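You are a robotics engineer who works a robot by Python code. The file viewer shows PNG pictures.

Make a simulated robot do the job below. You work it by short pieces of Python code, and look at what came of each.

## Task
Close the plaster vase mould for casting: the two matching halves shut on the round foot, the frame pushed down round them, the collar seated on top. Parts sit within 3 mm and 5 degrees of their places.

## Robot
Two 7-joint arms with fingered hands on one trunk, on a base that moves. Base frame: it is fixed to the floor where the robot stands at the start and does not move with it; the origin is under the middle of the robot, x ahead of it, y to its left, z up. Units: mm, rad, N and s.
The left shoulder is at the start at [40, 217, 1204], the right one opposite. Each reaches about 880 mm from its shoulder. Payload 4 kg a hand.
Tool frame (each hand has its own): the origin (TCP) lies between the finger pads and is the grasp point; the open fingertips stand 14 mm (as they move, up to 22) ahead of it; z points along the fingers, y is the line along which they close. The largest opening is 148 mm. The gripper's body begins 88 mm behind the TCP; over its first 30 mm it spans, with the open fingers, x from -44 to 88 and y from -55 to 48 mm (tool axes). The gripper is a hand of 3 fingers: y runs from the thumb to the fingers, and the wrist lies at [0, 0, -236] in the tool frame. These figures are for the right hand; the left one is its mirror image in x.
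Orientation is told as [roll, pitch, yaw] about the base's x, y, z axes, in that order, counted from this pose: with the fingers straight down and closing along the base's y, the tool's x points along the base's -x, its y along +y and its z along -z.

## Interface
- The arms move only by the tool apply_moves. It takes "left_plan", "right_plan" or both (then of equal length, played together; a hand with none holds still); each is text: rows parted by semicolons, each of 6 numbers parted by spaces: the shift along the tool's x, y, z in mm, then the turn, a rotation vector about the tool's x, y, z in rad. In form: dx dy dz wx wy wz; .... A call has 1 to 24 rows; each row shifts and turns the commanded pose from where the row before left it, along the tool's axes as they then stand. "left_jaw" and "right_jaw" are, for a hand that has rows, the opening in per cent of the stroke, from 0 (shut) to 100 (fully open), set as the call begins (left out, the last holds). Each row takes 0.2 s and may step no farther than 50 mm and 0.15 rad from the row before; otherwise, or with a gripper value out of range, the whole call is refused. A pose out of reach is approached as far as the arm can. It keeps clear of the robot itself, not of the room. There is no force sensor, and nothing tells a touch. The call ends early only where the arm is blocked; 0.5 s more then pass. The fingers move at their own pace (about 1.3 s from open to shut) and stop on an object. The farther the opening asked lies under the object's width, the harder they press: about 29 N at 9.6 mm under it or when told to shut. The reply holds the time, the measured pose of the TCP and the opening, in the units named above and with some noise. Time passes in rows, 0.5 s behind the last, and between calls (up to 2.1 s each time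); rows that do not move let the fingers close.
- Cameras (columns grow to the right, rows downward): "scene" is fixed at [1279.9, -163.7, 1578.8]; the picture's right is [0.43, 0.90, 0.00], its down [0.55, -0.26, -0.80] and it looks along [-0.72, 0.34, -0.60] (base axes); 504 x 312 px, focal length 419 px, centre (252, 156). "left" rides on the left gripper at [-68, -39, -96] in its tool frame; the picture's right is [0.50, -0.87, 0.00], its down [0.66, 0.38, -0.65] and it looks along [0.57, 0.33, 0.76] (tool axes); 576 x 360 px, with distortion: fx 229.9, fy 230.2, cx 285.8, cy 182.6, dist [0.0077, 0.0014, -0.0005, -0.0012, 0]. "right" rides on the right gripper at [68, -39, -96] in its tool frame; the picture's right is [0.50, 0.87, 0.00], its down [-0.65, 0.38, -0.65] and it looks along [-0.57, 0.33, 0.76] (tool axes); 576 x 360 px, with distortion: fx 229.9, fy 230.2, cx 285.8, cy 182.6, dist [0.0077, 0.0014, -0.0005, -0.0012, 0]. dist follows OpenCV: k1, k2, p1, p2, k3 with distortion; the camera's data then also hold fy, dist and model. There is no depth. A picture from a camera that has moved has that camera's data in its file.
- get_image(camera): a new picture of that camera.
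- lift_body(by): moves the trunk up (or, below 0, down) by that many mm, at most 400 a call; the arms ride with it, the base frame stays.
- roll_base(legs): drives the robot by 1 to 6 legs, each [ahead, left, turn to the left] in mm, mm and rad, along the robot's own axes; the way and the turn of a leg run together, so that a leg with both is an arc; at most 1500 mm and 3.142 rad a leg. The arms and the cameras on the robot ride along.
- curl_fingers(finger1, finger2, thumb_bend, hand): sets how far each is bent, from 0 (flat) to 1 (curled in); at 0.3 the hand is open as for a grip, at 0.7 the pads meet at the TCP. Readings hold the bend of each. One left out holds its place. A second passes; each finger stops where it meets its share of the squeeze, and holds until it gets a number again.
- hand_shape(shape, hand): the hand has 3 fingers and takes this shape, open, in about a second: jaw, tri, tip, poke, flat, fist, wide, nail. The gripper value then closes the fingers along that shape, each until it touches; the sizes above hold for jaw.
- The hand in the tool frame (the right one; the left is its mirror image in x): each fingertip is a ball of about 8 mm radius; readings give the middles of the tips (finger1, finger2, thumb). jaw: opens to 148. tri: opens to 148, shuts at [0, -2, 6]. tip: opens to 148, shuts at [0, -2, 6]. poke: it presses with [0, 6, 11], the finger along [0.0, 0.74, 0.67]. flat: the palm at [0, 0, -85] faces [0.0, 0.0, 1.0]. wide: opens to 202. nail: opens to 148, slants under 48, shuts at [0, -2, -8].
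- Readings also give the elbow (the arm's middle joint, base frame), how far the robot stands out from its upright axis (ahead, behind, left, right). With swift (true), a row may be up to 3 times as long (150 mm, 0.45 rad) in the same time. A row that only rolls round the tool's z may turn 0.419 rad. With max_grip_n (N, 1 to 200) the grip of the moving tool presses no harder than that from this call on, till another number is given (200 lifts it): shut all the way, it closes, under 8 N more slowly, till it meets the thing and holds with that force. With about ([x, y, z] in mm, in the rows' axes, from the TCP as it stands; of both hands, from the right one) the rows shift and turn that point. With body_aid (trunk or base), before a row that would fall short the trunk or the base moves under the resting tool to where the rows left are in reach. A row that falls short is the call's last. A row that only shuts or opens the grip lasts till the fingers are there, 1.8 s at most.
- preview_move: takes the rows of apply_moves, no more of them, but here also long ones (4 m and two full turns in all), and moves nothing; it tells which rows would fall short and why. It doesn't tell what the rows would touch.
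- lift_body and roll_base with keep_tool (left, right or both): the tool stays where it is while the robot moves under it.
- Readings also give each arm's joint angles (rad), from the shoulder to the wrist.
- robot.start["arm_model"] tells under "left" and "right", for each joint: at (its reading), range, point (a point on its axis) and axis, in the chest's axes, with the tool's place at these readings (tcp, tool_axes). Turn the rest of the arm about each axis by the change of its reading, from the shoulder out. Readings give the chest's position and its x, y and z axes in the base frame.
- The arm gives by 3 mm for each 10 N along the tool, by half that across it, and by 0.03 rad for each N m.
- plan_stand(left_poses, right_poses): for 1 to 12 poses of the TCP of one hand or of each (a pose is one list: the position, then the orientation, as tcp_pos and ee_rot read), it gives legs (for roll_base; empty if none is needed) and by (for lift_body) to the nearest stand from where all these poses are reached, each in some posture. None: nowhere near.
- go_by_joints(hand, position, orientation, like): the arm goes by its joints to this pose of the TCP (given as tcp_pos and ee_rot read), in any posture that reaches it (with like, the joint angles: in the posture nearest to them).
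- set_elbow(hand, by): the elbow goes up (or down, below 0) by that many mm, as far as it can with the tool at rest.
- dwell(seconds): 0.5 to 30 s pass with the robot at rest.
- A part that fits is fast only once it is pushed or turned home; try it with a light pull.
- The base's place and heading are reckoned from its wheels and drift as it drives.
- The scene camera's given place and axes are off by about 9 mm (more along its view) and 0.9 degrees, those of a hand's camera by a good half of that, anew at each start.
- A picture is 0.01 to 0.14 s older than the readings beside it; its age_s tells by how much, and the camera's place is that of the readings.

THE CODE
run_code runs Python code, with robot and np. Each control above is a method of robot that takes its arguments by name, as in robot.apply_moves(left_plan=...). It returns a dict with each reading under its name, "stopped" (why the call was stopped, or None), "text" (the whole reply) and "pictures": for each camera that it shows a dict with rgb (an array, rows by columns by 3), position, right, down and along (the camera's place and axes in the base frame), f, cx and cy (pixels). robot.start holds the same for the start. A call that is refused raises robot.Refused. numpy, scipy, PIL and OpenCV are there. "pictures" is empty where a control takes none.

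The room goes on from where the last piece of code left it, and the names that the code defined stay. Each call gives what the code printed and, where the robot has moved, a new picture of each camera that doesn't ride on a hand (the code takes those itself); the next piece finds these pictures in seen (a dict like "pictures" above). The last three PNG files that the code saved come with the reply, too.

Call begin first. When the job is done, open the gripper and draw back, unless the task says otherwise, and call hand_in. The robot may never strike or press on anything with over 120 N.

Request:
begin()

```text
The code runs in /workdir/runs/start0.
time_s: 0.0
left_tcp_pos: [388.8, 233.9, 1177.2]
left_ee_rot: [0.001, 0.002, 0.0]
left_grip_width: 148.2
left_shape: jaw
left_bend: [0.3, 0.3, 0.3]
left_fingertips: [[-71.1, 40.8, 6.5], [70.9, 41.3, 6.2], [0.9, -82.3, 6.4]]
left_joint angles: [2.072, 0.859, -1.499, 2.007, -1.916, 2.304, -1.189]
left_elbow: [268.9, 473.5, 1328.3]
right_tcp_pos: [377.1, -71.4, 1157.0]
right_ee_rot: [0.001, 0.002, 0.001]
right_grip_width: 148.0
right_shape: jaw
right_bend: [0.3, 0.3, 0.3]
right_fingertips: [[70.9, 41.0, 5.8], [-70.4, 40.3, 5.9], [0.5, -82.1, 5.6]]
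right_joint angles: [1.855, 0.415, -1.265, 1.986, -2.005, 2.32, 2.384]
right_elbow: [370.8, -339.6, 1309.2]
trunk travel left (down, up): [-375.0, 131.0]
robot x, y, heading: [-0.3, 3.8, 0.001]
stands out: [483.0, 276.0, 540.0, 404.0]
chest position: [5.3, 1.0, 1203.7]
chest axes: [[1.0, 0.0, -0.0042], [0.0, 1.0, -0.0008], [0.0042, 0.0008, 1.0]]
at 0 s; pictures: scene
```

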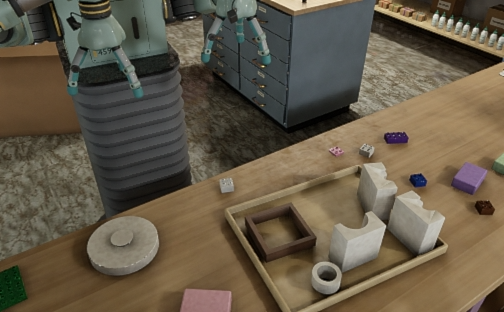

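```python
from PIL import Image
import cv2, json
print(robot.start.keys())
print(robot.start['arm_model'])
def save(p,name,scale=2):
    im=Image.fromarray(np.asarray(p['rgb']).astype(np.uint8))
    im=im.resize((im.width*scale,im.height*scale),Image.LANCZOS); im.save(name)
for c in ['scene','left','right']:
    r=robot.get_image(camera=c)
    p=r['pictures'][c]
    print({k:v for k,v in p.items() if k!='rgb'})
    save(p,c+'.png',3 if c=='scene' else 2)
print(r['text'])
```

```text
dict_keys(['stopped', 'text', 'time_s', 'left_tcp_pos', 'left_ee_rot', 'left_grip_width', 'left_shape', 'left_bend', 'left_fingertips', 'left_joint angles', 'left_elbow', 'right_tcp_pos', 'right_ee_rot', 'right_grip_width', 'right_shape', 'right_bend', 'right_fingertips', 'right_joint angles', 'right_elbow', 'trunk travel left (down, up)', 'robot x, y, heading', 'stands out', 'chest position', 'chest axes', 'pictures', 'arm_model'])
{'left': {'at': [2.07136, 0.85905, -1.49837, 2.008, -1.91724, 2.30471, -1.18839], 'range': [[-1.15192, 2.96706], [-0.40143, 2.56563], [-2.56563, 2.56563], [0.03491, 2.51327], [-2.86234, 2.86234], [-2.86234, 2.86234], [-3.00197, 3.00197]], 'point': [[34.9, 145.5, 1.1], [34.9, 215.6, 1.1], [97.6, 298.6, 35.8], [262.6, 472.5, 129.6], [315.0, 403.8, 166.2], [376.4, 231.7, 214.2], [376.8, 231.8, 159.2]], 'axis': [[0.0, -1.0, -0.0008], [-0.4837, -0.0007, 0.8753], [-0.5717, -0.7569, -0.3165], [0.5303, -0.0466, -0.8465], [-0.3251, 0.911, -0.2538], [0.3193, 0.8031, 0.5031], [-0.0073, -0.0007, 1.0]], 'slides': [False, False, False, False, False, False, False], 'tcp': [378.1, 231.9, -21.5], 'tool_axes': [[-1.0, -0.0003, -0.0073], [-0.0003, 1.0, 0.0007], [0.0073, 0.0007, -1.0]]}, 'right': {'at': [1.85616, 0.41591, -1.26467, 1.98584, -2.00486, 2.31884, 2.38395], 'range': [[-1.15192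, 2.96706], [-0.40143, 2.56563], [-2.56563, 2.56563], [0.03491, 2.51327], [-2.86234, 2.86234], [-2.86234, 2.86234], [-3.00197, 3.00197]], 'point': [[34.9, -147.4, 0.9], [34.9, -217.5, 0.8], [131.0, -261.8, 29.4], [363.6, -338.9, 108.1], [382.8, -254.0, 143.3], [365.0, -72.5, 192.4], [365.4, -72.5, 137.4]], 'axis': [[0.0, -1.0, -0.0008], [0.2855, 0.0008, -0.9584], [0.8767, -0.4042, 0.2609], [-0.3889, -0.2763, 0.8789], [-0.0944, 0.9609, 0.2603], [-0.6255, 0.5956, -0.5039], [0.0071, 0.0012, -1.0]], 'slides': [False, False, False, False, False, False, False], 'tcp': [366.6, -72.3, -43.2], 'tool_axes': [[-1.0, -0.0001, -0.0071], [-0.0001, 1.0, 0.0012], [0.0071, 0.0012, -1.0]]}}
{'position': array([1279.9, -163.7, 1578.8]), 'right': array([0.4315, 0.9021, 0.    ]), 'down': array([ 0.5453, -0.2608, -0.7966]), 'along': array([-0.7187,  0.3437, -0.6045]), 'f': 419.1, 'cx': 252.0, 'cy': 156.0, 'age_s': 0.048}
{'position': array([ 457.4,  194.4, 1274. ]), 'right': array([-4.995e-01, -8.664e-01,  6.000e-04]), 'down': array([-0.6553,  0.3782,  0.6539]), 'along': array([-0.5668,  0.3262, -0.7566]), 'f': 229.9, 'cx': 285.8, 'cy': 182.6, 'fy': 230.2, 'dist': array([ 0.0077,  0.0014, -0.0005, -0.0012,  0.    ]), 'model': 'radial', 'age_s': 0.036}
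{'position': array([ 308.4, -109.2, 1251.4]), 'right': array([-0.5012,  0.8654,  0.0015]), 'down': array([0.6562, 0.379 , 0.6525]), 'along': array([ 0.5641,  0.328 , -0.7578]), 'f': 229.9, 'cx': 285.8, 'cy': 182.6, 'fy': 230.2, 'dist': array([ 0.0077,  0.0014, -0.0005, -0.0012,  0.    ]), 'model': 'radial', 'age_s': 0.026}
taken
at 0 s; pictures: scene.png, left.png, right.png
```

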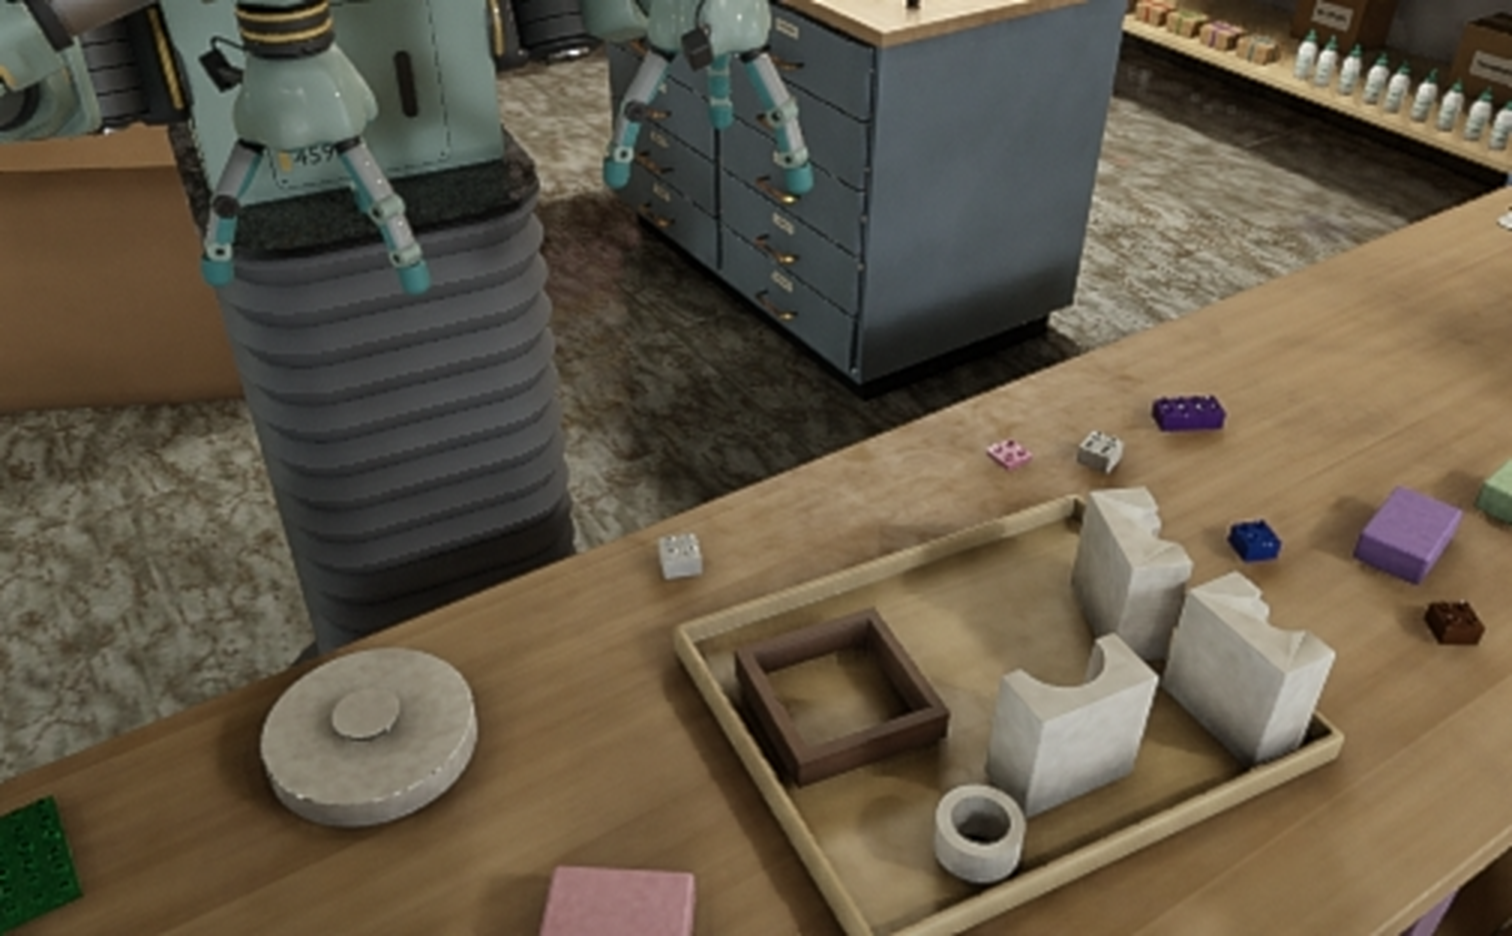

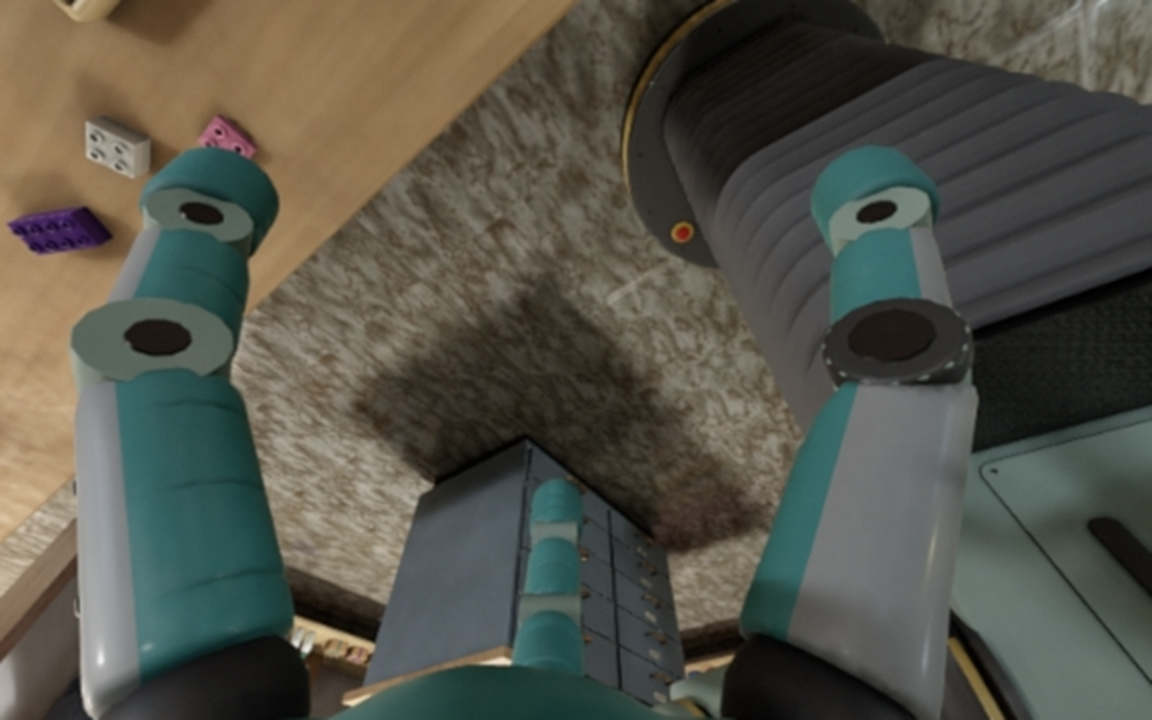

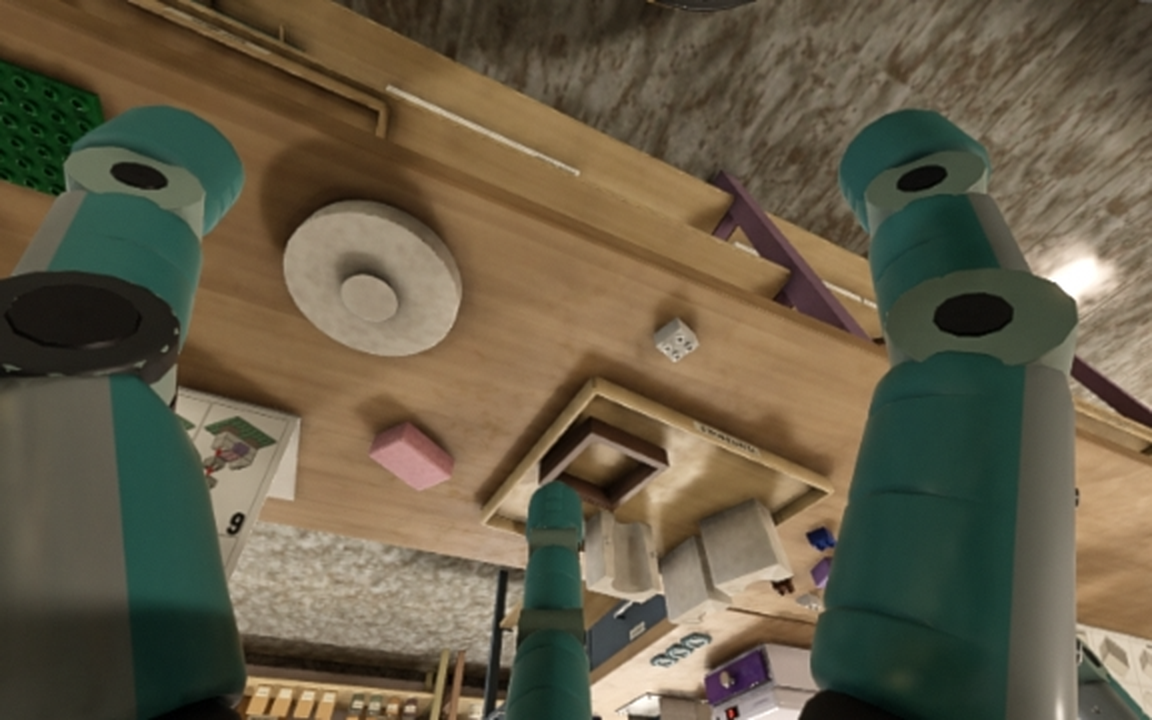

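```python
from scipy.spatial.transform import Rotation as Rot
from scipy.optimize import least_squares
np.set_printoptions(precision=3,suppress=True,linewidth=150)
R0=np.diag([-1.,1.,-1.])
def rpy2R(rpy): return Rot.from_euler('xyz',rpy).as_matrix()@R0
def R2rpy(R): return Rot.from_matrix(R@R0.T).as_euler('xyz')
def camR(p):
    R=np.array([p['right'],p['down'],p['along']],float).T
    U,_,Vt=np.linalg.svd(R); return U@Vt
def Kof(p): return np.array([[p['f'],0,p['cx']],[0,p.get('fy',p['f']),p['cy']],[0,0,1.]])
def Dof(p): return np.array(p.get('dist',np.zeros(5)),float)
def ray(p,u,v):
    x=cv2.undistortPoints(np.array([[[u,v]]],float),Kof(p),Dof(p))[0,0]
    d=camR(p)@np.array([x[0],x[1],1.]); return np.array(p['position'],float),d/np.linalg.norm(d)
def onz(p,u,v,z):
    o,d=ray(p,u,v); return o+d*(z-o[2])/d[2]
def proj(p,X):
    X=np.atleast_2d(np.array(X,float)); Xc=(X-p['position'])@camR(p)
    uv,_=cv2.projectPoints(Xc,np.zeros(3),np.zeros(3),Kof(p),Dof(p)); return uv[:,0,:]
def tri(obs):
    A=np.zeros((3,3));b=np.zeros(3)
    for p,u,v in obs:
        o,d=ray(p,u,v);M=np.eye(3)-np.outer(d,d);A+=M;b+=M@o
    X=np.linalg.solve(A,b)
    return X,[np.round(proj(p,X)[0]-[u,v],1) for p,u,v in obs]
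def crop(p,box,name,scale=6,grid=10):
    from PIL import ImageDraw
    im=Image.fromarray(np.asarray(p['rgb']).astype(np.uint8)).crop(box)
    im=im.resize((im.width*scale,im.height*scale),Image.BICUBIC)
    if grid:
        d=ImageDraw.Draw(im)
        for x in range((box[0]//grid+1)*grid,box[2],grid):
            X=(x-box[0]+0.5)*scale; d.line([X,0,X,8],fill=(255,255,0)); d.text((X+2,8),str(x),fill=(255,255,0))
        for y in range((box[1]//grid+1)*grid,box[3],grid):
            Y=(y-box[1]+0.5)*scale; d.line([0,Y,8,Y],fill=(255,255,0)); d.text((10,Y-5),str(y),fill=(255,255,0))
    im.save(name)
def pic(c): return robot.get_image(camera=c)['pictures'][c]
S0=pic('scene');Rr0=pic('right');L0=pic('left')
print(tri([(S0,121.7,237.7),(Rr0,184.7,148.7)]))
print(tri([(S0,226.5,183),(Rr0,338,171)]))
print(tri([(S0,226.5,210),(Rr0,298,190)]))
print(tri([(S0,367,149),(L0,55,73)]))
crop(S0,(215,145,460,312),'a.png',6)
crop(Rr0,(230,180,430,330),'b.png',7)
```

```text
(array([ 600.945, -153.536,  887.936]), [array([-0.5,  0.1]), array([0.6, 0.3])])
(array([510.084, 133.044, 868.788]), [array([ 0.6, -0.6]), array([-0.8, -0.6])])
(array([600.394,  93.017, 866.394]), [array([-0.1,  0.1]), array([0.1, 0.1])])
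(array([544.341, 562.263, 871.271]), [array([ 2.3, -2.3]), array([ 5.5, -3.2])])
at 0 s; pictures: a.png, b.png
```

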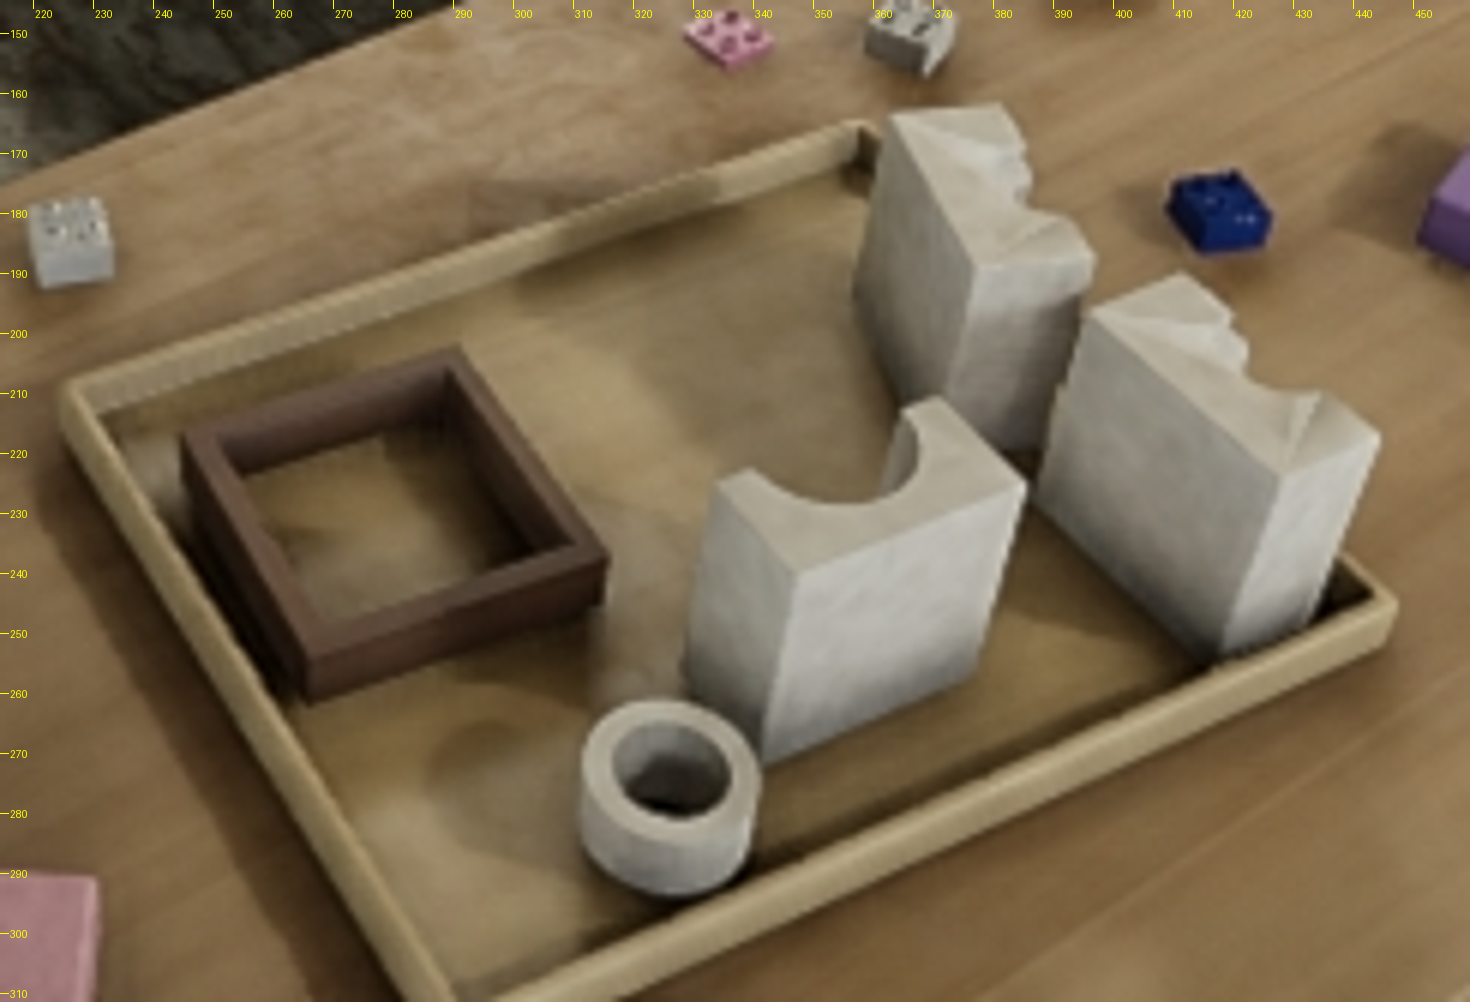

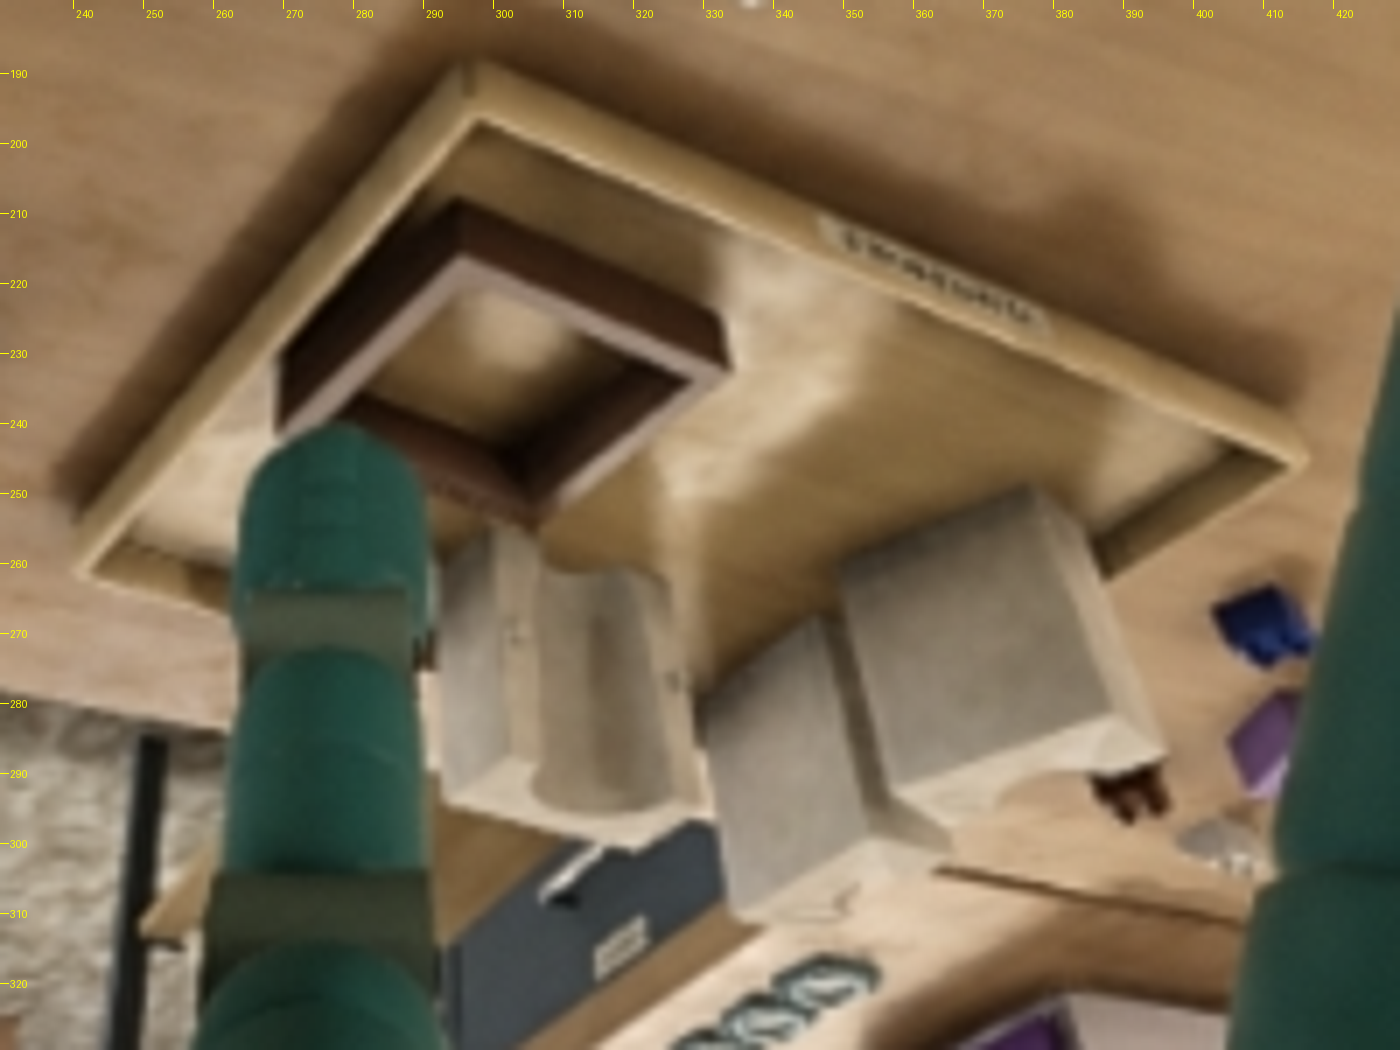

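```python
print('frame',tri([(S0,245.5,216.5),(Rr0,296,216.5)]),tri([(S0,290.5,202),(Rr0,334,232.5)]))
print('tray',tri([(S0,358,165),(Rr0,416,245)]))
print('A',tri([(S0,334,224.5),(Rr0,302,288)]), tri([(S0,371,210.5),(Rr0,330,297)]),tri([(S0,347,240),(Rr0,293,294)]),tri([(S0,385,225),(Rr0,319,300.5)]))
print('B',tri([(S0,363,164),(Rr0,388,281.5)]), tri([(S0,377,188.5),(Rr0,357,293)]))
for n,uv,z in [('A',[(334,224.5),(371,210.5),(385,225),(347,240)],960),('B',[(363,164),(381,162),(397,187),(377,188.5)],960),('C',[(396.5,196.5),(411.5,190),(444,217),(428,224)],960),('collar',[(326.5,272.5)],890),('frame',[(245.5,216.5), (290.5,202), (315.5,237.5), (266,254)],885),('tray',[(226,210),(358,165),(447,245)],866)]:
    print(n,[onz(S0,u,v,z).round(0) for u,v in uv])
print('table edge',[onz(S0,u,v,850).round(0) for u,v in [(0,260),(200,182),(504,61)]])
print('far edge',[onz(S0,u,v,850).round(0) for u,v in [(504,275),(455,311)]])
```

```text
frame (array([657.934, 119.43 , 888.296]), [array([ 0.9, -0.8]), array([-0.9, -0.6])]) (array([661.056, 235.648, 889.067]), [array([ 0.6, -0.8]), array([-0.8, -0.6])])
tray (array([602.654, 478.883, 877.436]), [array([ 0.5, -0.9]), array([-0.9, -0.7])])
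A (array([823.048, 237.998, 965.064]), [array([ 0.7, -0.9]), array([-0.7, -0.6])]) (array([823.384, 330.166, 967.506]), [array([ 1.1, -1.7]), array([-1.2, -1.2])]) (array([867.642, 237.112, 964.603]), [array([ 0.6, -0.8]), array([-0.5, -0.5])]) (array([868.287, 327.887, 964.126]), [array([ 0.2, -0.4]), array([-0.2, -0.2])])
B (array([684.723, 416.335, 961.226]), [array([ 0.6, -1.2]), array([-1.1, -1. ])]) (array([772.236, 386.76 , 964.323]), [array([ 0.7, -1.2]), array([-0.9, -0.9])])
A [array([821., 239., 960.]), array([821., 331., 960.]), array([866., 330., 960.]), array([866., 238., 960.])]
B [array([687., 413., 960.]), array([699., 457., 960.]), array([786., 430., 960.]), array([771., 387., 960.])]
C [array([810., 408., 960.]), array([808., 452., 960.]), array([901., 454., 960.]), array([901., 410., 960.])]
collar [array([871., 196., 890.])]
frame [array([656., 118., 885.]), array([659., 235., 885.]), array([780., 229., 885.]), array([774., 111., 885.])]
tray [array([599.,  92., 866.]), array([594., 486., 866.]), array([909., 489., 866.])]
table edge [array([ 514., -403.,  850.]), array([457.,  77., 850.]), array([ 278., 1461.,  850.])]
far edge [array([1013.,  549.,  850.]), array([1030.,  391.,  850.])]
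at 0 s; pictures: none, as the robot has not moved
```

```python
ST=dict(robot.start)
def upd(r):
    for k,v in r.items():
        if k not in('pictures','text'): ST[k]=v
    if r.get('stopped'): print('STOPPED:',r['stopped'])
    return r
def pose(h): return np.array(ST[h+'_tcp_pos'],float),rpy2R(ST[h+'_ee_rot'])
def mkrows(p0,Ra,p1,Rb,step=40,rstep=0.13,n=None):
    p1=np.array(p1,float)
    rv=Rot.from_matrix(Ra.T@Rb).as_rotvec()
    if n is None: n=max(1,int(np.ceil(np.linalg.norm(p1-p0)/step-1e-9)),int(np.ceil(np.linalg.norm(rv)/rstep-1e-9)))
    rows=[];R=Ra.copy()
    for i in range(n):
        d=R.T@((p1-p0)/n); rows.append(np.r_[d,rv/n]); R=R@Rot.from_rotvec(rv/n).as_matrix()
    return rows
def txt(rows): return '; '.join(' '.join('%.5f'%x for x in r) for r in rows)
def play(h,rows,jaw=None,**kw):
    r=None
    for i in range(0,len(rows),24):
        a={h+'_plan':txt(rows[i:i+24])}
        if jaw is not None: a[h+'_jaw']=jaw
        r=upd(robot.apply_moves(**a,**kw))
        if r.get('stopped'): break
    return r
def move(h,p,R=None,step=40,rstep=0.13,jaw=None,**kw):
    p0,Ra=pose(h)
    if R is None: R=Ra
    r=play(h,mkrows(p0,Ra,p,R,step,rstep),jaw,**kw)
    p1,R1=pose(h)
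    print(h,'at',p1,'rpy',ST[h+'_ee_rot'],'err',(p1-np.array(p)).round(1),'rot err %.3f'%np.linalg.norm(Rot.from_matrix(R1.T@R).as_rotvec()),'w',ST[h+'_grip_width'])
    return r
def prev(h,wps):
    p0,Ra=pose(h);rows=[]
    for p,R in wps:
        rows+=mkrows(p0,Ra,p,R,step=120,rstep=0.5);p0=np.array(p,float);Ra=R
    r=robot.preview_move(**{h+'_plan':txt(rows)});print(r['text']);return r
crop(Rr0,(0,0,576,200),'a.png',3,20)
print('table top edge by right cam',[onz(Rr0,u,v,850).round(0) for u,v in [(30,12),(190,80),(400,160)]])
print('table edge by left cam',[onz(L0,u,v,850).round(0) for u,v in [(287,2),(130,152),(0,270)]])
print('base rim',[onz(L0,u,v,z).round(0) for u,v,z in [(312,70,200),(340,22,200),(312,70,300),(340,22,300)]])
r=robot.plan_stand(left_poses=[[845,284,960,0,0,1.57],[735,422,960,0,0,0],[855,430,960,0,0,0]]);print(r['text'])
```

```text
table top edge by right cam [array([ 515., -399.,  850.]), array([ 493., -185.,  850.]), array([431., 243., 850.])]
table edge by left cam [array([438., 203., 850.]), array([385., 627., 850.]), array([ 290., 1453.,  850.])]
base rim [array([154., 237., 200.]), array([254.,  70., 200.]), array([182., 233., 300.]), array([273.,  82., 300.])]
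legs: [[150.0, 225.0, 0.0], [0.0, 0.0, -1.047]]
by: 0.0
at 0 s; pictures: scene, a.png
```

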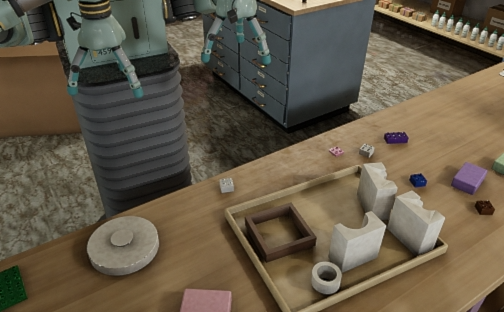

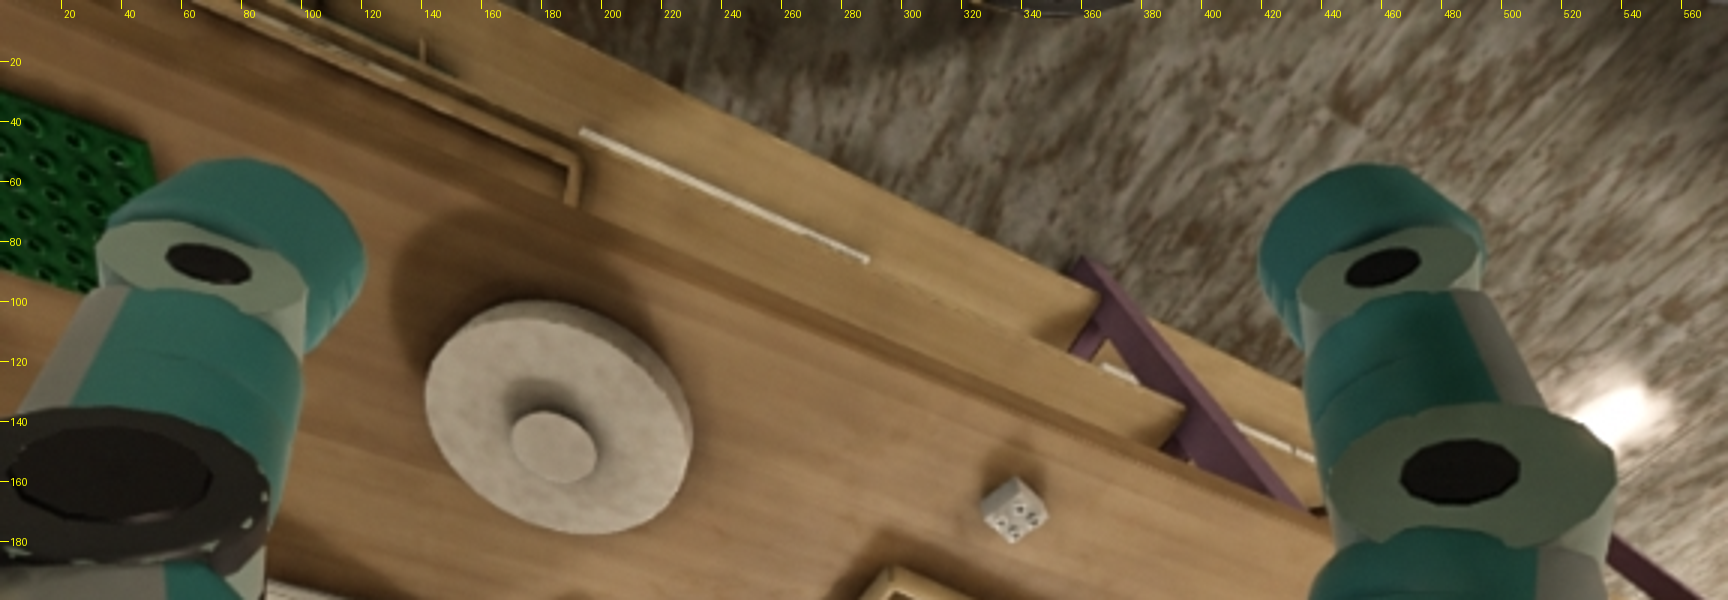

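```python
print('leg foot',onz(Rr0,360,86,0))
for z in (100,150,200): print('low shelf',z,onz(Rr0,200,14,z).round(),onz(Rr0,365,97,z).round())
for z in (400,450,500): print('mid shelf',z,onz(Rr0,230,61,z).round(),onz(Rr0,394,136,z).round())
AM=robot.start['arm_model']
def fk(h,q,full=False):
    m=AM[h];R=np.eye(3);t=np.zeros(3);pts=[]
    for i in range(7):
        a=np.array(m['axis'][i]);a/=np.linalg.norm(a);p=np.array(m['point'][i])
        pts.append(R@p+t)
        Ri=Rot.from_rotvec(a*(q[i]-m['at'][i])).as_matrix()
        t=t+R@(p-Ri@p);R=R@Ri
    P=R@np.array(m['tcp'])+t;Rt=R@np.array(m['tool_axes']).T
    return (P,Rt,pts) if full else (P,Rt)
def ik(h,P,Rt,q0,chest,head):
    Rc=Rot.from_euler('z',head).as_matrix()
    Pc=Rc.T@(np.array(P)-chest);Rtc=Rc.T@Rt
    rg=np.array(AM[h]['range'])
    def f(q):
        p,R=fk(h,q);return np.r_[(p-Pc)/100,Rot.from_matrix(R.T@Rtc).as_rotvec()*2,0.01*(q-q0)]
    s=least_squares(f,np.clip(q0,rg[:,0]+.02,rg[:,1]-.02),bounds=(rg[:,0]+.01,rg[:,1]-.01))
    return s.x,np.linalg.norm(s.fun[:6])*100,(Rc@fk(h,s.x,True)[2][3]+chest)
def down(yaw): return rpy2R([0,0,yaw])
q0=np.array(AM['left']['at'])
for base,head in [((135,70),-0.785),((130,120),-0.6)]:
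    ch=np.array([base[0]+5*np.cos(head),base[1]+5*np.sin(head),1204])
    print(base,head)
    for n,P in [('C',(855,430,940)),('B',(735,422,940)),('collar',(871,196,880)),('frame',(717,173,875)),('foot',(601,-153,970)),('footHi',(601,-153,1080))]:
        q,e,el=ik('left',P,down(0),q0,ch,head);print(n,q.round(2),round(e,1),el.round())
```

```text
leg foot [463.475 435.274   0.   ]
low shelf 100 [ 563. -359.  100.] [479. 450. 100.]
low shelf 150 [ 552. -348.  150.] [472. 426. 150.]
low shelf 200 [ 541. -337.  200.] [464. 401. 200.]
mid shelf 400 [ 571. -171.  400.] [496. 521. 400.]
mid shelf 450 [ 556. -168.  450.] [485. 484. 450.]
mid shelf 500 [ 540. -164.  500.] [474. 447. 500.]
(135, 70) -0.785
C [ 1.75  1.64 -1.84  1.04 -2.1   1.8  -1.95] 0.0 [ 577.  451. 1198.]
B [ 1.74  1.99 -1.74  1.68 -2.25  1.9  -1.7 ] 0.0 [ 475.  524. 1180.]
collar [ 1.46  1.3  -1.74  1.23 -1.96  1.56 -1.32] 0.0 [ 648.  348. 1187.]
frame [ 1.57  1.51 -1.9   1.97 -2.14  1.51 -0.75] 0.0 [ 608.  416. 1196.]
foot [ 1.49  0.65 -1.46  1.81 -2.29  2.03 -0.31] 0.0 [ 673.  116. 1185.]
footHi [ 1.73  0.63 -1.45  1.75 -2.17  2.19 -0.41] 0.0 [ 669.  112. 1260.]
(130, 120) -0.6
C [ 1.61  1.3  -1.76  1.02 -2.02  1.75 -1.79] 0.0 [ 583.  488. 1206.]
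B [ 1.75  1.62 -1.84  1.7  -2.15  1.8  -1.46] 0.0 [ 500.  572. 1199.]
collar [ 1.42  0.88 -1.62  0.97 -2.05  1.66 -1.38] 0.0 [ 642.  348. 1167.]
frame [ 1.39  1.1  -1.64  1.79 -2.19  1.64 -0.76] 0.0 [ 617.  427. 1170.]
foot [ 1.53  0.26 -1.51  1.41 -2.26  1.98 -0.48] 0.0 [ 619.  126. 1194.]
footHi [ 1.75  0.24 -1.51  1.34 -2.15  2.12 -0.59] 0.0 [ 611.  123. 1272.]
at 0 s; pictures: none, as the robot has not moved
```

```python
r=upd(robot.roll_base(legs=[[145,66,0],[0,0,-0.785]]));print(r['text'])
for c in ['left','right']:
    p=pic(c);save(p,c+'.png',2)
```

```text
time_s: 3.8
left_tcp_pos: [582.1, -52.9, 1177.5]
left_ee_rot: [-0.001, 0.002, -0.808]
left_grip_width: 148.2
left_shape: jaw
left_bend: [0.3, 0.3, 0.3]
left_fingertips: [[-71.1, 40.8, 6.5], [70.9, 41.3, 6.2], [0.9, -82.3, 6.4]]
left_joint angles: [2.072, 0.859, -1.499, 2.005, -1.916, 2.306, -1.19]
left_elbow: [672.2, 196.2, 1329.9]
right_tcp_pos: [353.5, -255.8, 1156.1]
right_ee_rot: [-0.002, 0.001, -0.808]
right_grip_width: 148.0
right_shape: jaw
right_bend: [0.3, 0.3, 0.3]
right_fingertips: [[70.9, 41.0, 5.8], [-70.4, 40.3, 5.9], [0.5, -82.1, 5.6]]
right_joint angles: [1.857, 0.415, -1.265, 1.984, -2.004, 2.32, 2.382]
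right_elbow: [157.0, -436.0, 1311.2]
trunk travel left (down, up): [-375.0, 131.0]
robot x, y, heading: [146.0, 65.1, -0.807]
stands out: [483.0, 276.0, 541.0, 403.0]
chest position: [148.5, 63.1, 1203.5]
chest axes: [[0.6911, -0.7227, -0.0042], [0.7227, 0.6911, -0.0011], [0.0036, -0.0023, 1.0]]
at 4 s; pictures: scene, left.png, right.png
```

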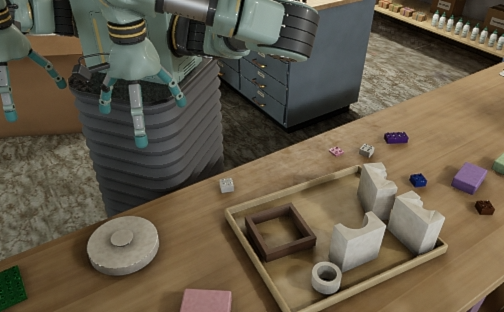

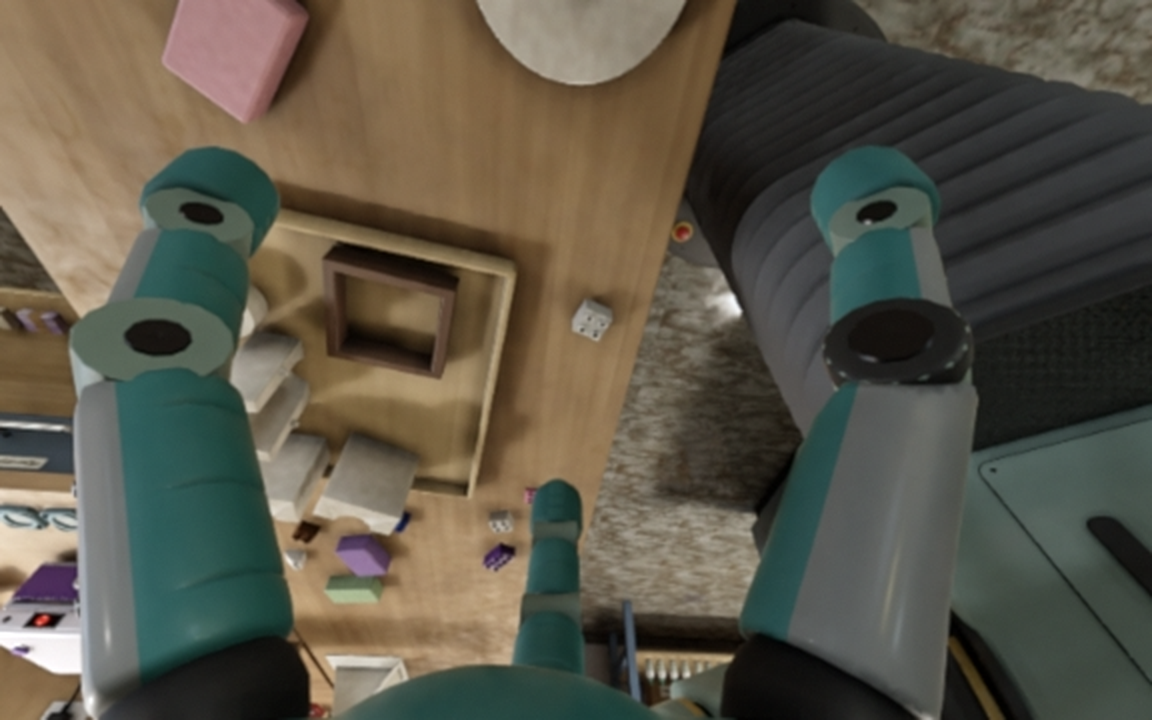

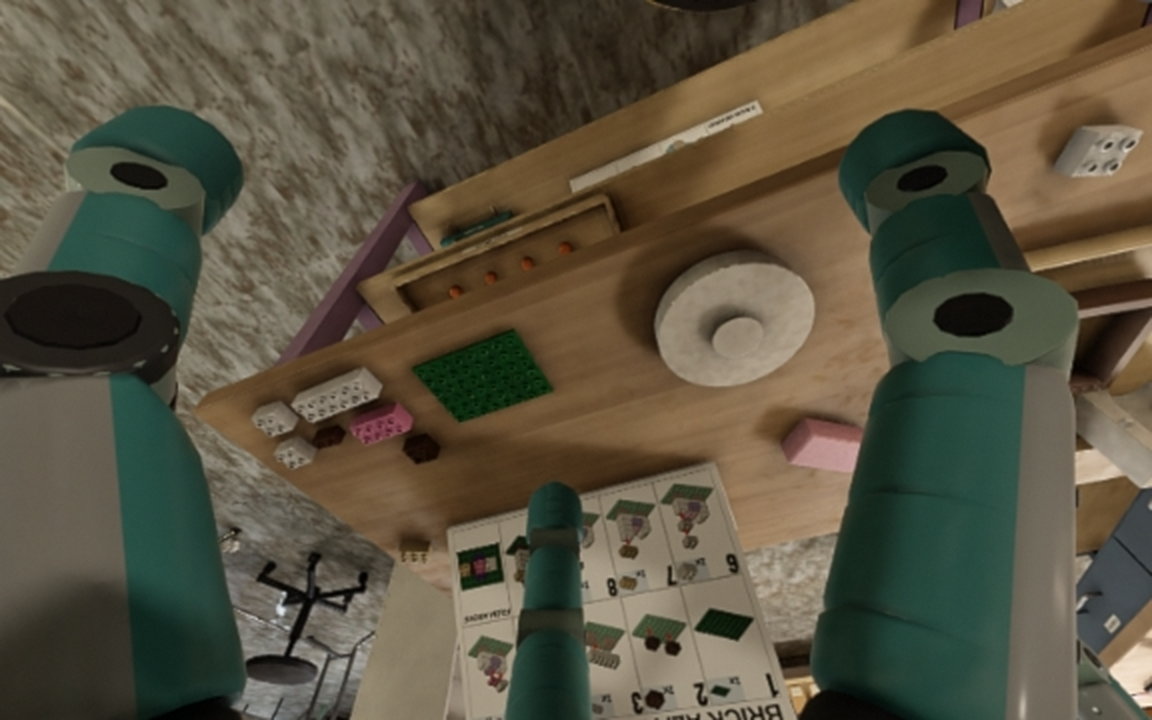

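```python
CAMP={'left':np.array([-68,-39,-96.]),'right':np.array([68,-39,-96.])}
pl=pic('left');p0,Ra=pose('left')
CAMR={'left':Ra.T@camR(pl)};CAMP['left']=Ra.T@(pl['position']-p0)
pr=pic('right');p0,Ra=pose('right')
CAMR['right']=Ra.T@camR(pr);CAMP['right']=Ra.T@(pr['position']-p0)
print(CAMP,CAMR)
def lookpose(h,T,az,dep,dist,up=8):
    # target T appears 'up' degrees above image centre; az = horizontal look direction (deg), dep = depression (deg)
    a=np.radians(az);d=np.radians(dep)
    v=np.array([np.cos(a)*np.cos(d),np.sin(a)*np.cos(d),-np.sin(d)])
    C=np.array(T,float)-dist*v
    d2=d-np.radians(up)
    al=np.array([np.cos(a)*np.cos(d2),np.sin(a)*np.cos(d2),-np.sin(d2)])
    ri=np.array([-np.sin(a),np.cos(a),0]);dn=np.cross(al,ri)
    Rt=np.array([ri,dn,al]).T@CAMR[h].T
    return C-Rt@CAMP[h],Rt
def chk(h,P,R):
    q,e,el=ik(h,P,R,np.array(ST[h+'_joint angles']),np.array(ST['chest position']),ST['robot x, y, heading'][2])
    print('P',np.round(P),'rpy',R2rpy(R).round(2),'q',q.round(2),'err %.1f'%e,'elbow',el.round())
V={}
P,R=lookpose('left',(800,330,920),30,55,300);chk('left',P,R)
P1,R1=lookpose('left',(800,430,920),270,45,230);chk('left',P1,R1)
prev('left',[(P,R)])
```

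```text
{'left': array([-67.082, -38.112, -95.696]), 'right': array([ 68.492, -37.741, -96.756])} {'left': array([[ 0.499,  0.656,  0.567],
       [-0.867,  0.378,  0.326],
       [-0.   , -0.654,  0.757]]), 'right': array([[ 0.499, -0.657, -0.565],
       [ 0.866,  0.378,  0.325],
       [ 0.   , -0.652,  0.758]])}
P [ 721.  285. 1073.] rpy [ 0.02  0.03 -2.1 ] q [ 0.34  2.28 -0.71  2.12 -1.57  1.2  -2.99] err 30.1 elbow [ 499.  426. 1424.]
P [ 800.  497. 1005.] rpy [0.11 0.18 2.1 ] q [ 1.89  1.88 -1.54  1.   -2.46  2.29 -0.36] err 0.0 elbow [ 533.  490. 1180.]
left hand would fall short: row 3, 4 (row 3: joint 7 at its end (1 is at the shoulder); short by 20.0 mm and 0.07 rad; another posture of the arm reaches the last pose; with body_aid the robot looks for a place from which the rows are in reach)
left fingertips at the last pose, as now bent (base frame): [[718.0, 203.0, 1067.0], [789.0, 326.0, 1072.0], [647.0, 326.0, 1067.0]]
at 4 s; pictures: scene
```

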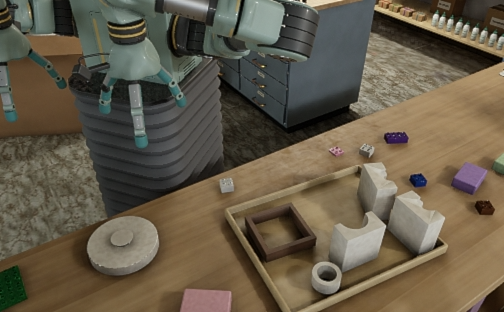

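```python
PICS={}
def snap(name,h='left',scale=2):
    p=pic(h);p['tcp']=pose(h);PICS[name]=p;save(p,name+'.png',scale);return p
P,R=lookpose('left',(770,290,900),75,62,330);chk('left',P,R)
move('left',P,R)
snap('v1')
print(ST['left_joint angles'])
```

```text
P [ 747.  207. 1090.] rpy [-0.04 -0.07 -1.31] q [ 1.9   1.62 -1.48  1.84 -2.37  2.47 -2.77] err 0.0 elbow [ 601.  432. 1212.]
left at [ 743.8  208.5 1091.7] rpy [-0.043, -0.074, -1.311] err [-3.5  1.6  2.2] rot err 0.003 w 148.2
[2.234, 1.628, -1.773, 1.864, -2.431, 2.555, -2.815]
at 6 s; pictures: scene, v1.png
```

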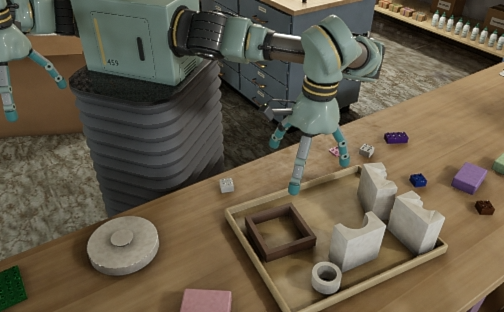

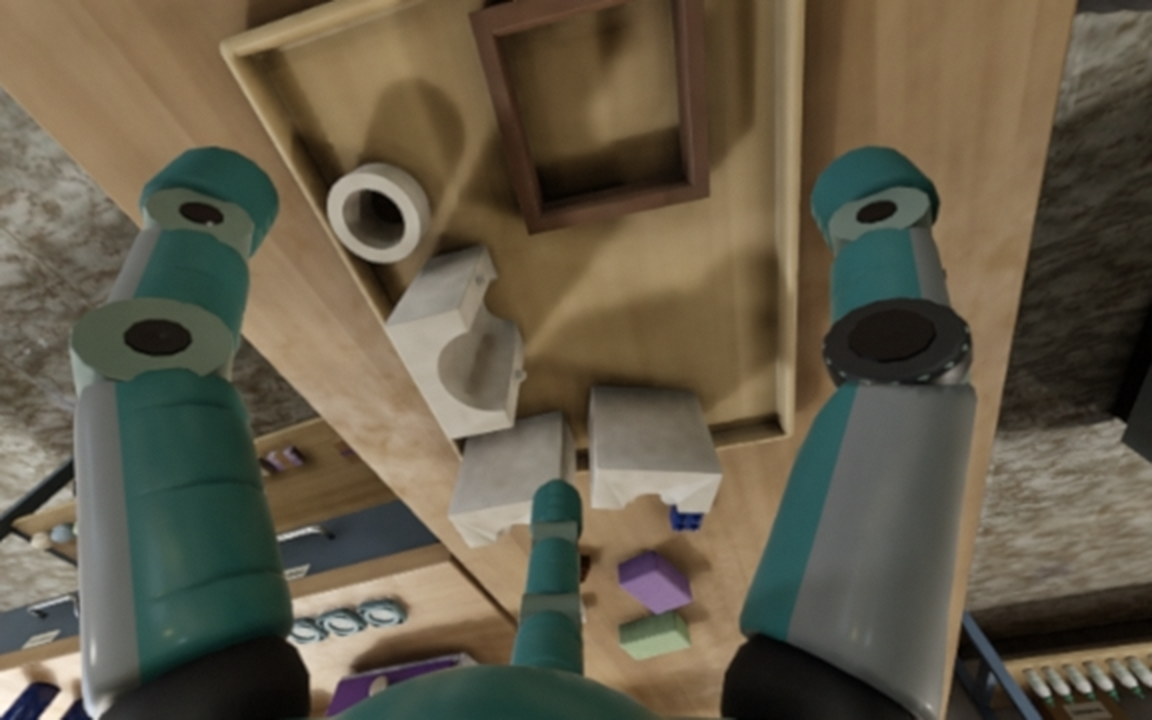

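```python
move('left',(760,380,1100),down(0.3))
P,R=lookpose('left',(800,440,920),275,48,260);chk('left',P,R)
move('left',P+[0,0,40],R)
move('left',P,R)
snap('v2')
print(ST['left_joint angles'])
```

```text
left at [ 759.7  379.3 1101.5] rpy [0.0, -0.004, 0.302] err [-0.3 -0.7  1.5] rot err 0.004 w 148.2
P [ 793.  522. 1031.] rpy [0.08 0.14 2.19] q [ 2.04  1.88 -1.48  1.   -2.84  2.53 -0.5 ] err 0.0 elbow [ 534.  491. 1176.]
left at [ 793.   523.1 1069. ] rpy [0.086, 0.137, 2.187] err [-0.2  0.8 -2. ] rot err 0.005 w 148.2
left at [ 793.3  521.9 1031.3] rpy [0.08, 0.142, 2.189] err [ 0.1 -0.4  0.3] rot err 0.005 w 148.2
[1.546, 1.916, -1.314, 1.012, -2.306, 2.21, -0.246]
at 14 s; pictures: scene, v2.png
```

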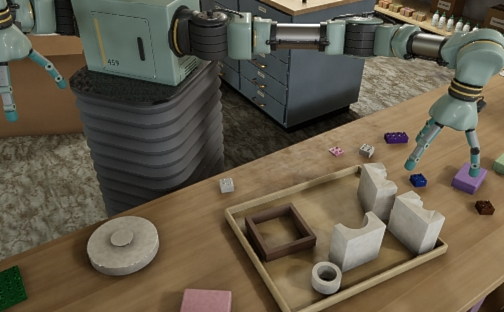

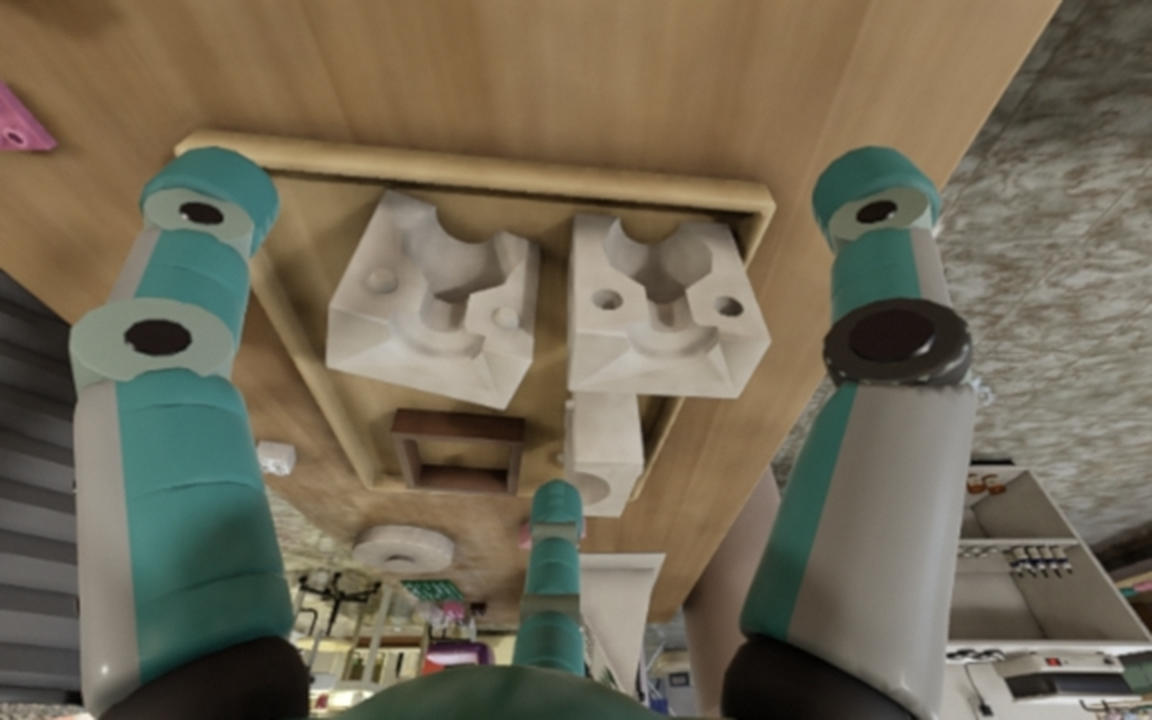

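```python
crop(PICS['v2'],(150,80,400,220),'a.png',6)
P,R=lookpose('left',(800,440,915),272,28,220,up=12);chk('left',P,R)
tips=np.array(ST['left_fingertips'])@R.T+P;print(tips)
P,R=lookpose('left',(800,435,940),272,72,200,up=14);chk('left',P,R)
tips=np.array(ST['left_fingertips'])@R.T+P;print(tips)
```

```text
P [798. 517. 980.] rpy [0.32 0.49 2.21] q [ 2.02  1.68 -1.95  0.2  -2.05  2.36 -0.92] err 3.9 elbow [ 589.  448. 1190.]
[[ 725.82   545.788  952.405]
 [ 799.791  445.234 1020.091]
 [ 868.367  549.963  952.964]]
P [ 800.  435. 1024.] rpy [-0.08 -0.13  2.13] q [ 1.52  1.84 -1.37  1.47 -2.52  2.25  0.17] err 0.0 elbow [ 541.  489. 1215.]
[[ 728.133  474.538 1023.751]
 [ 802.762  355.18  1005.081]
 [ 870.687  478.545 1023.63 ]]
at 14 s; pictures: a.png
```

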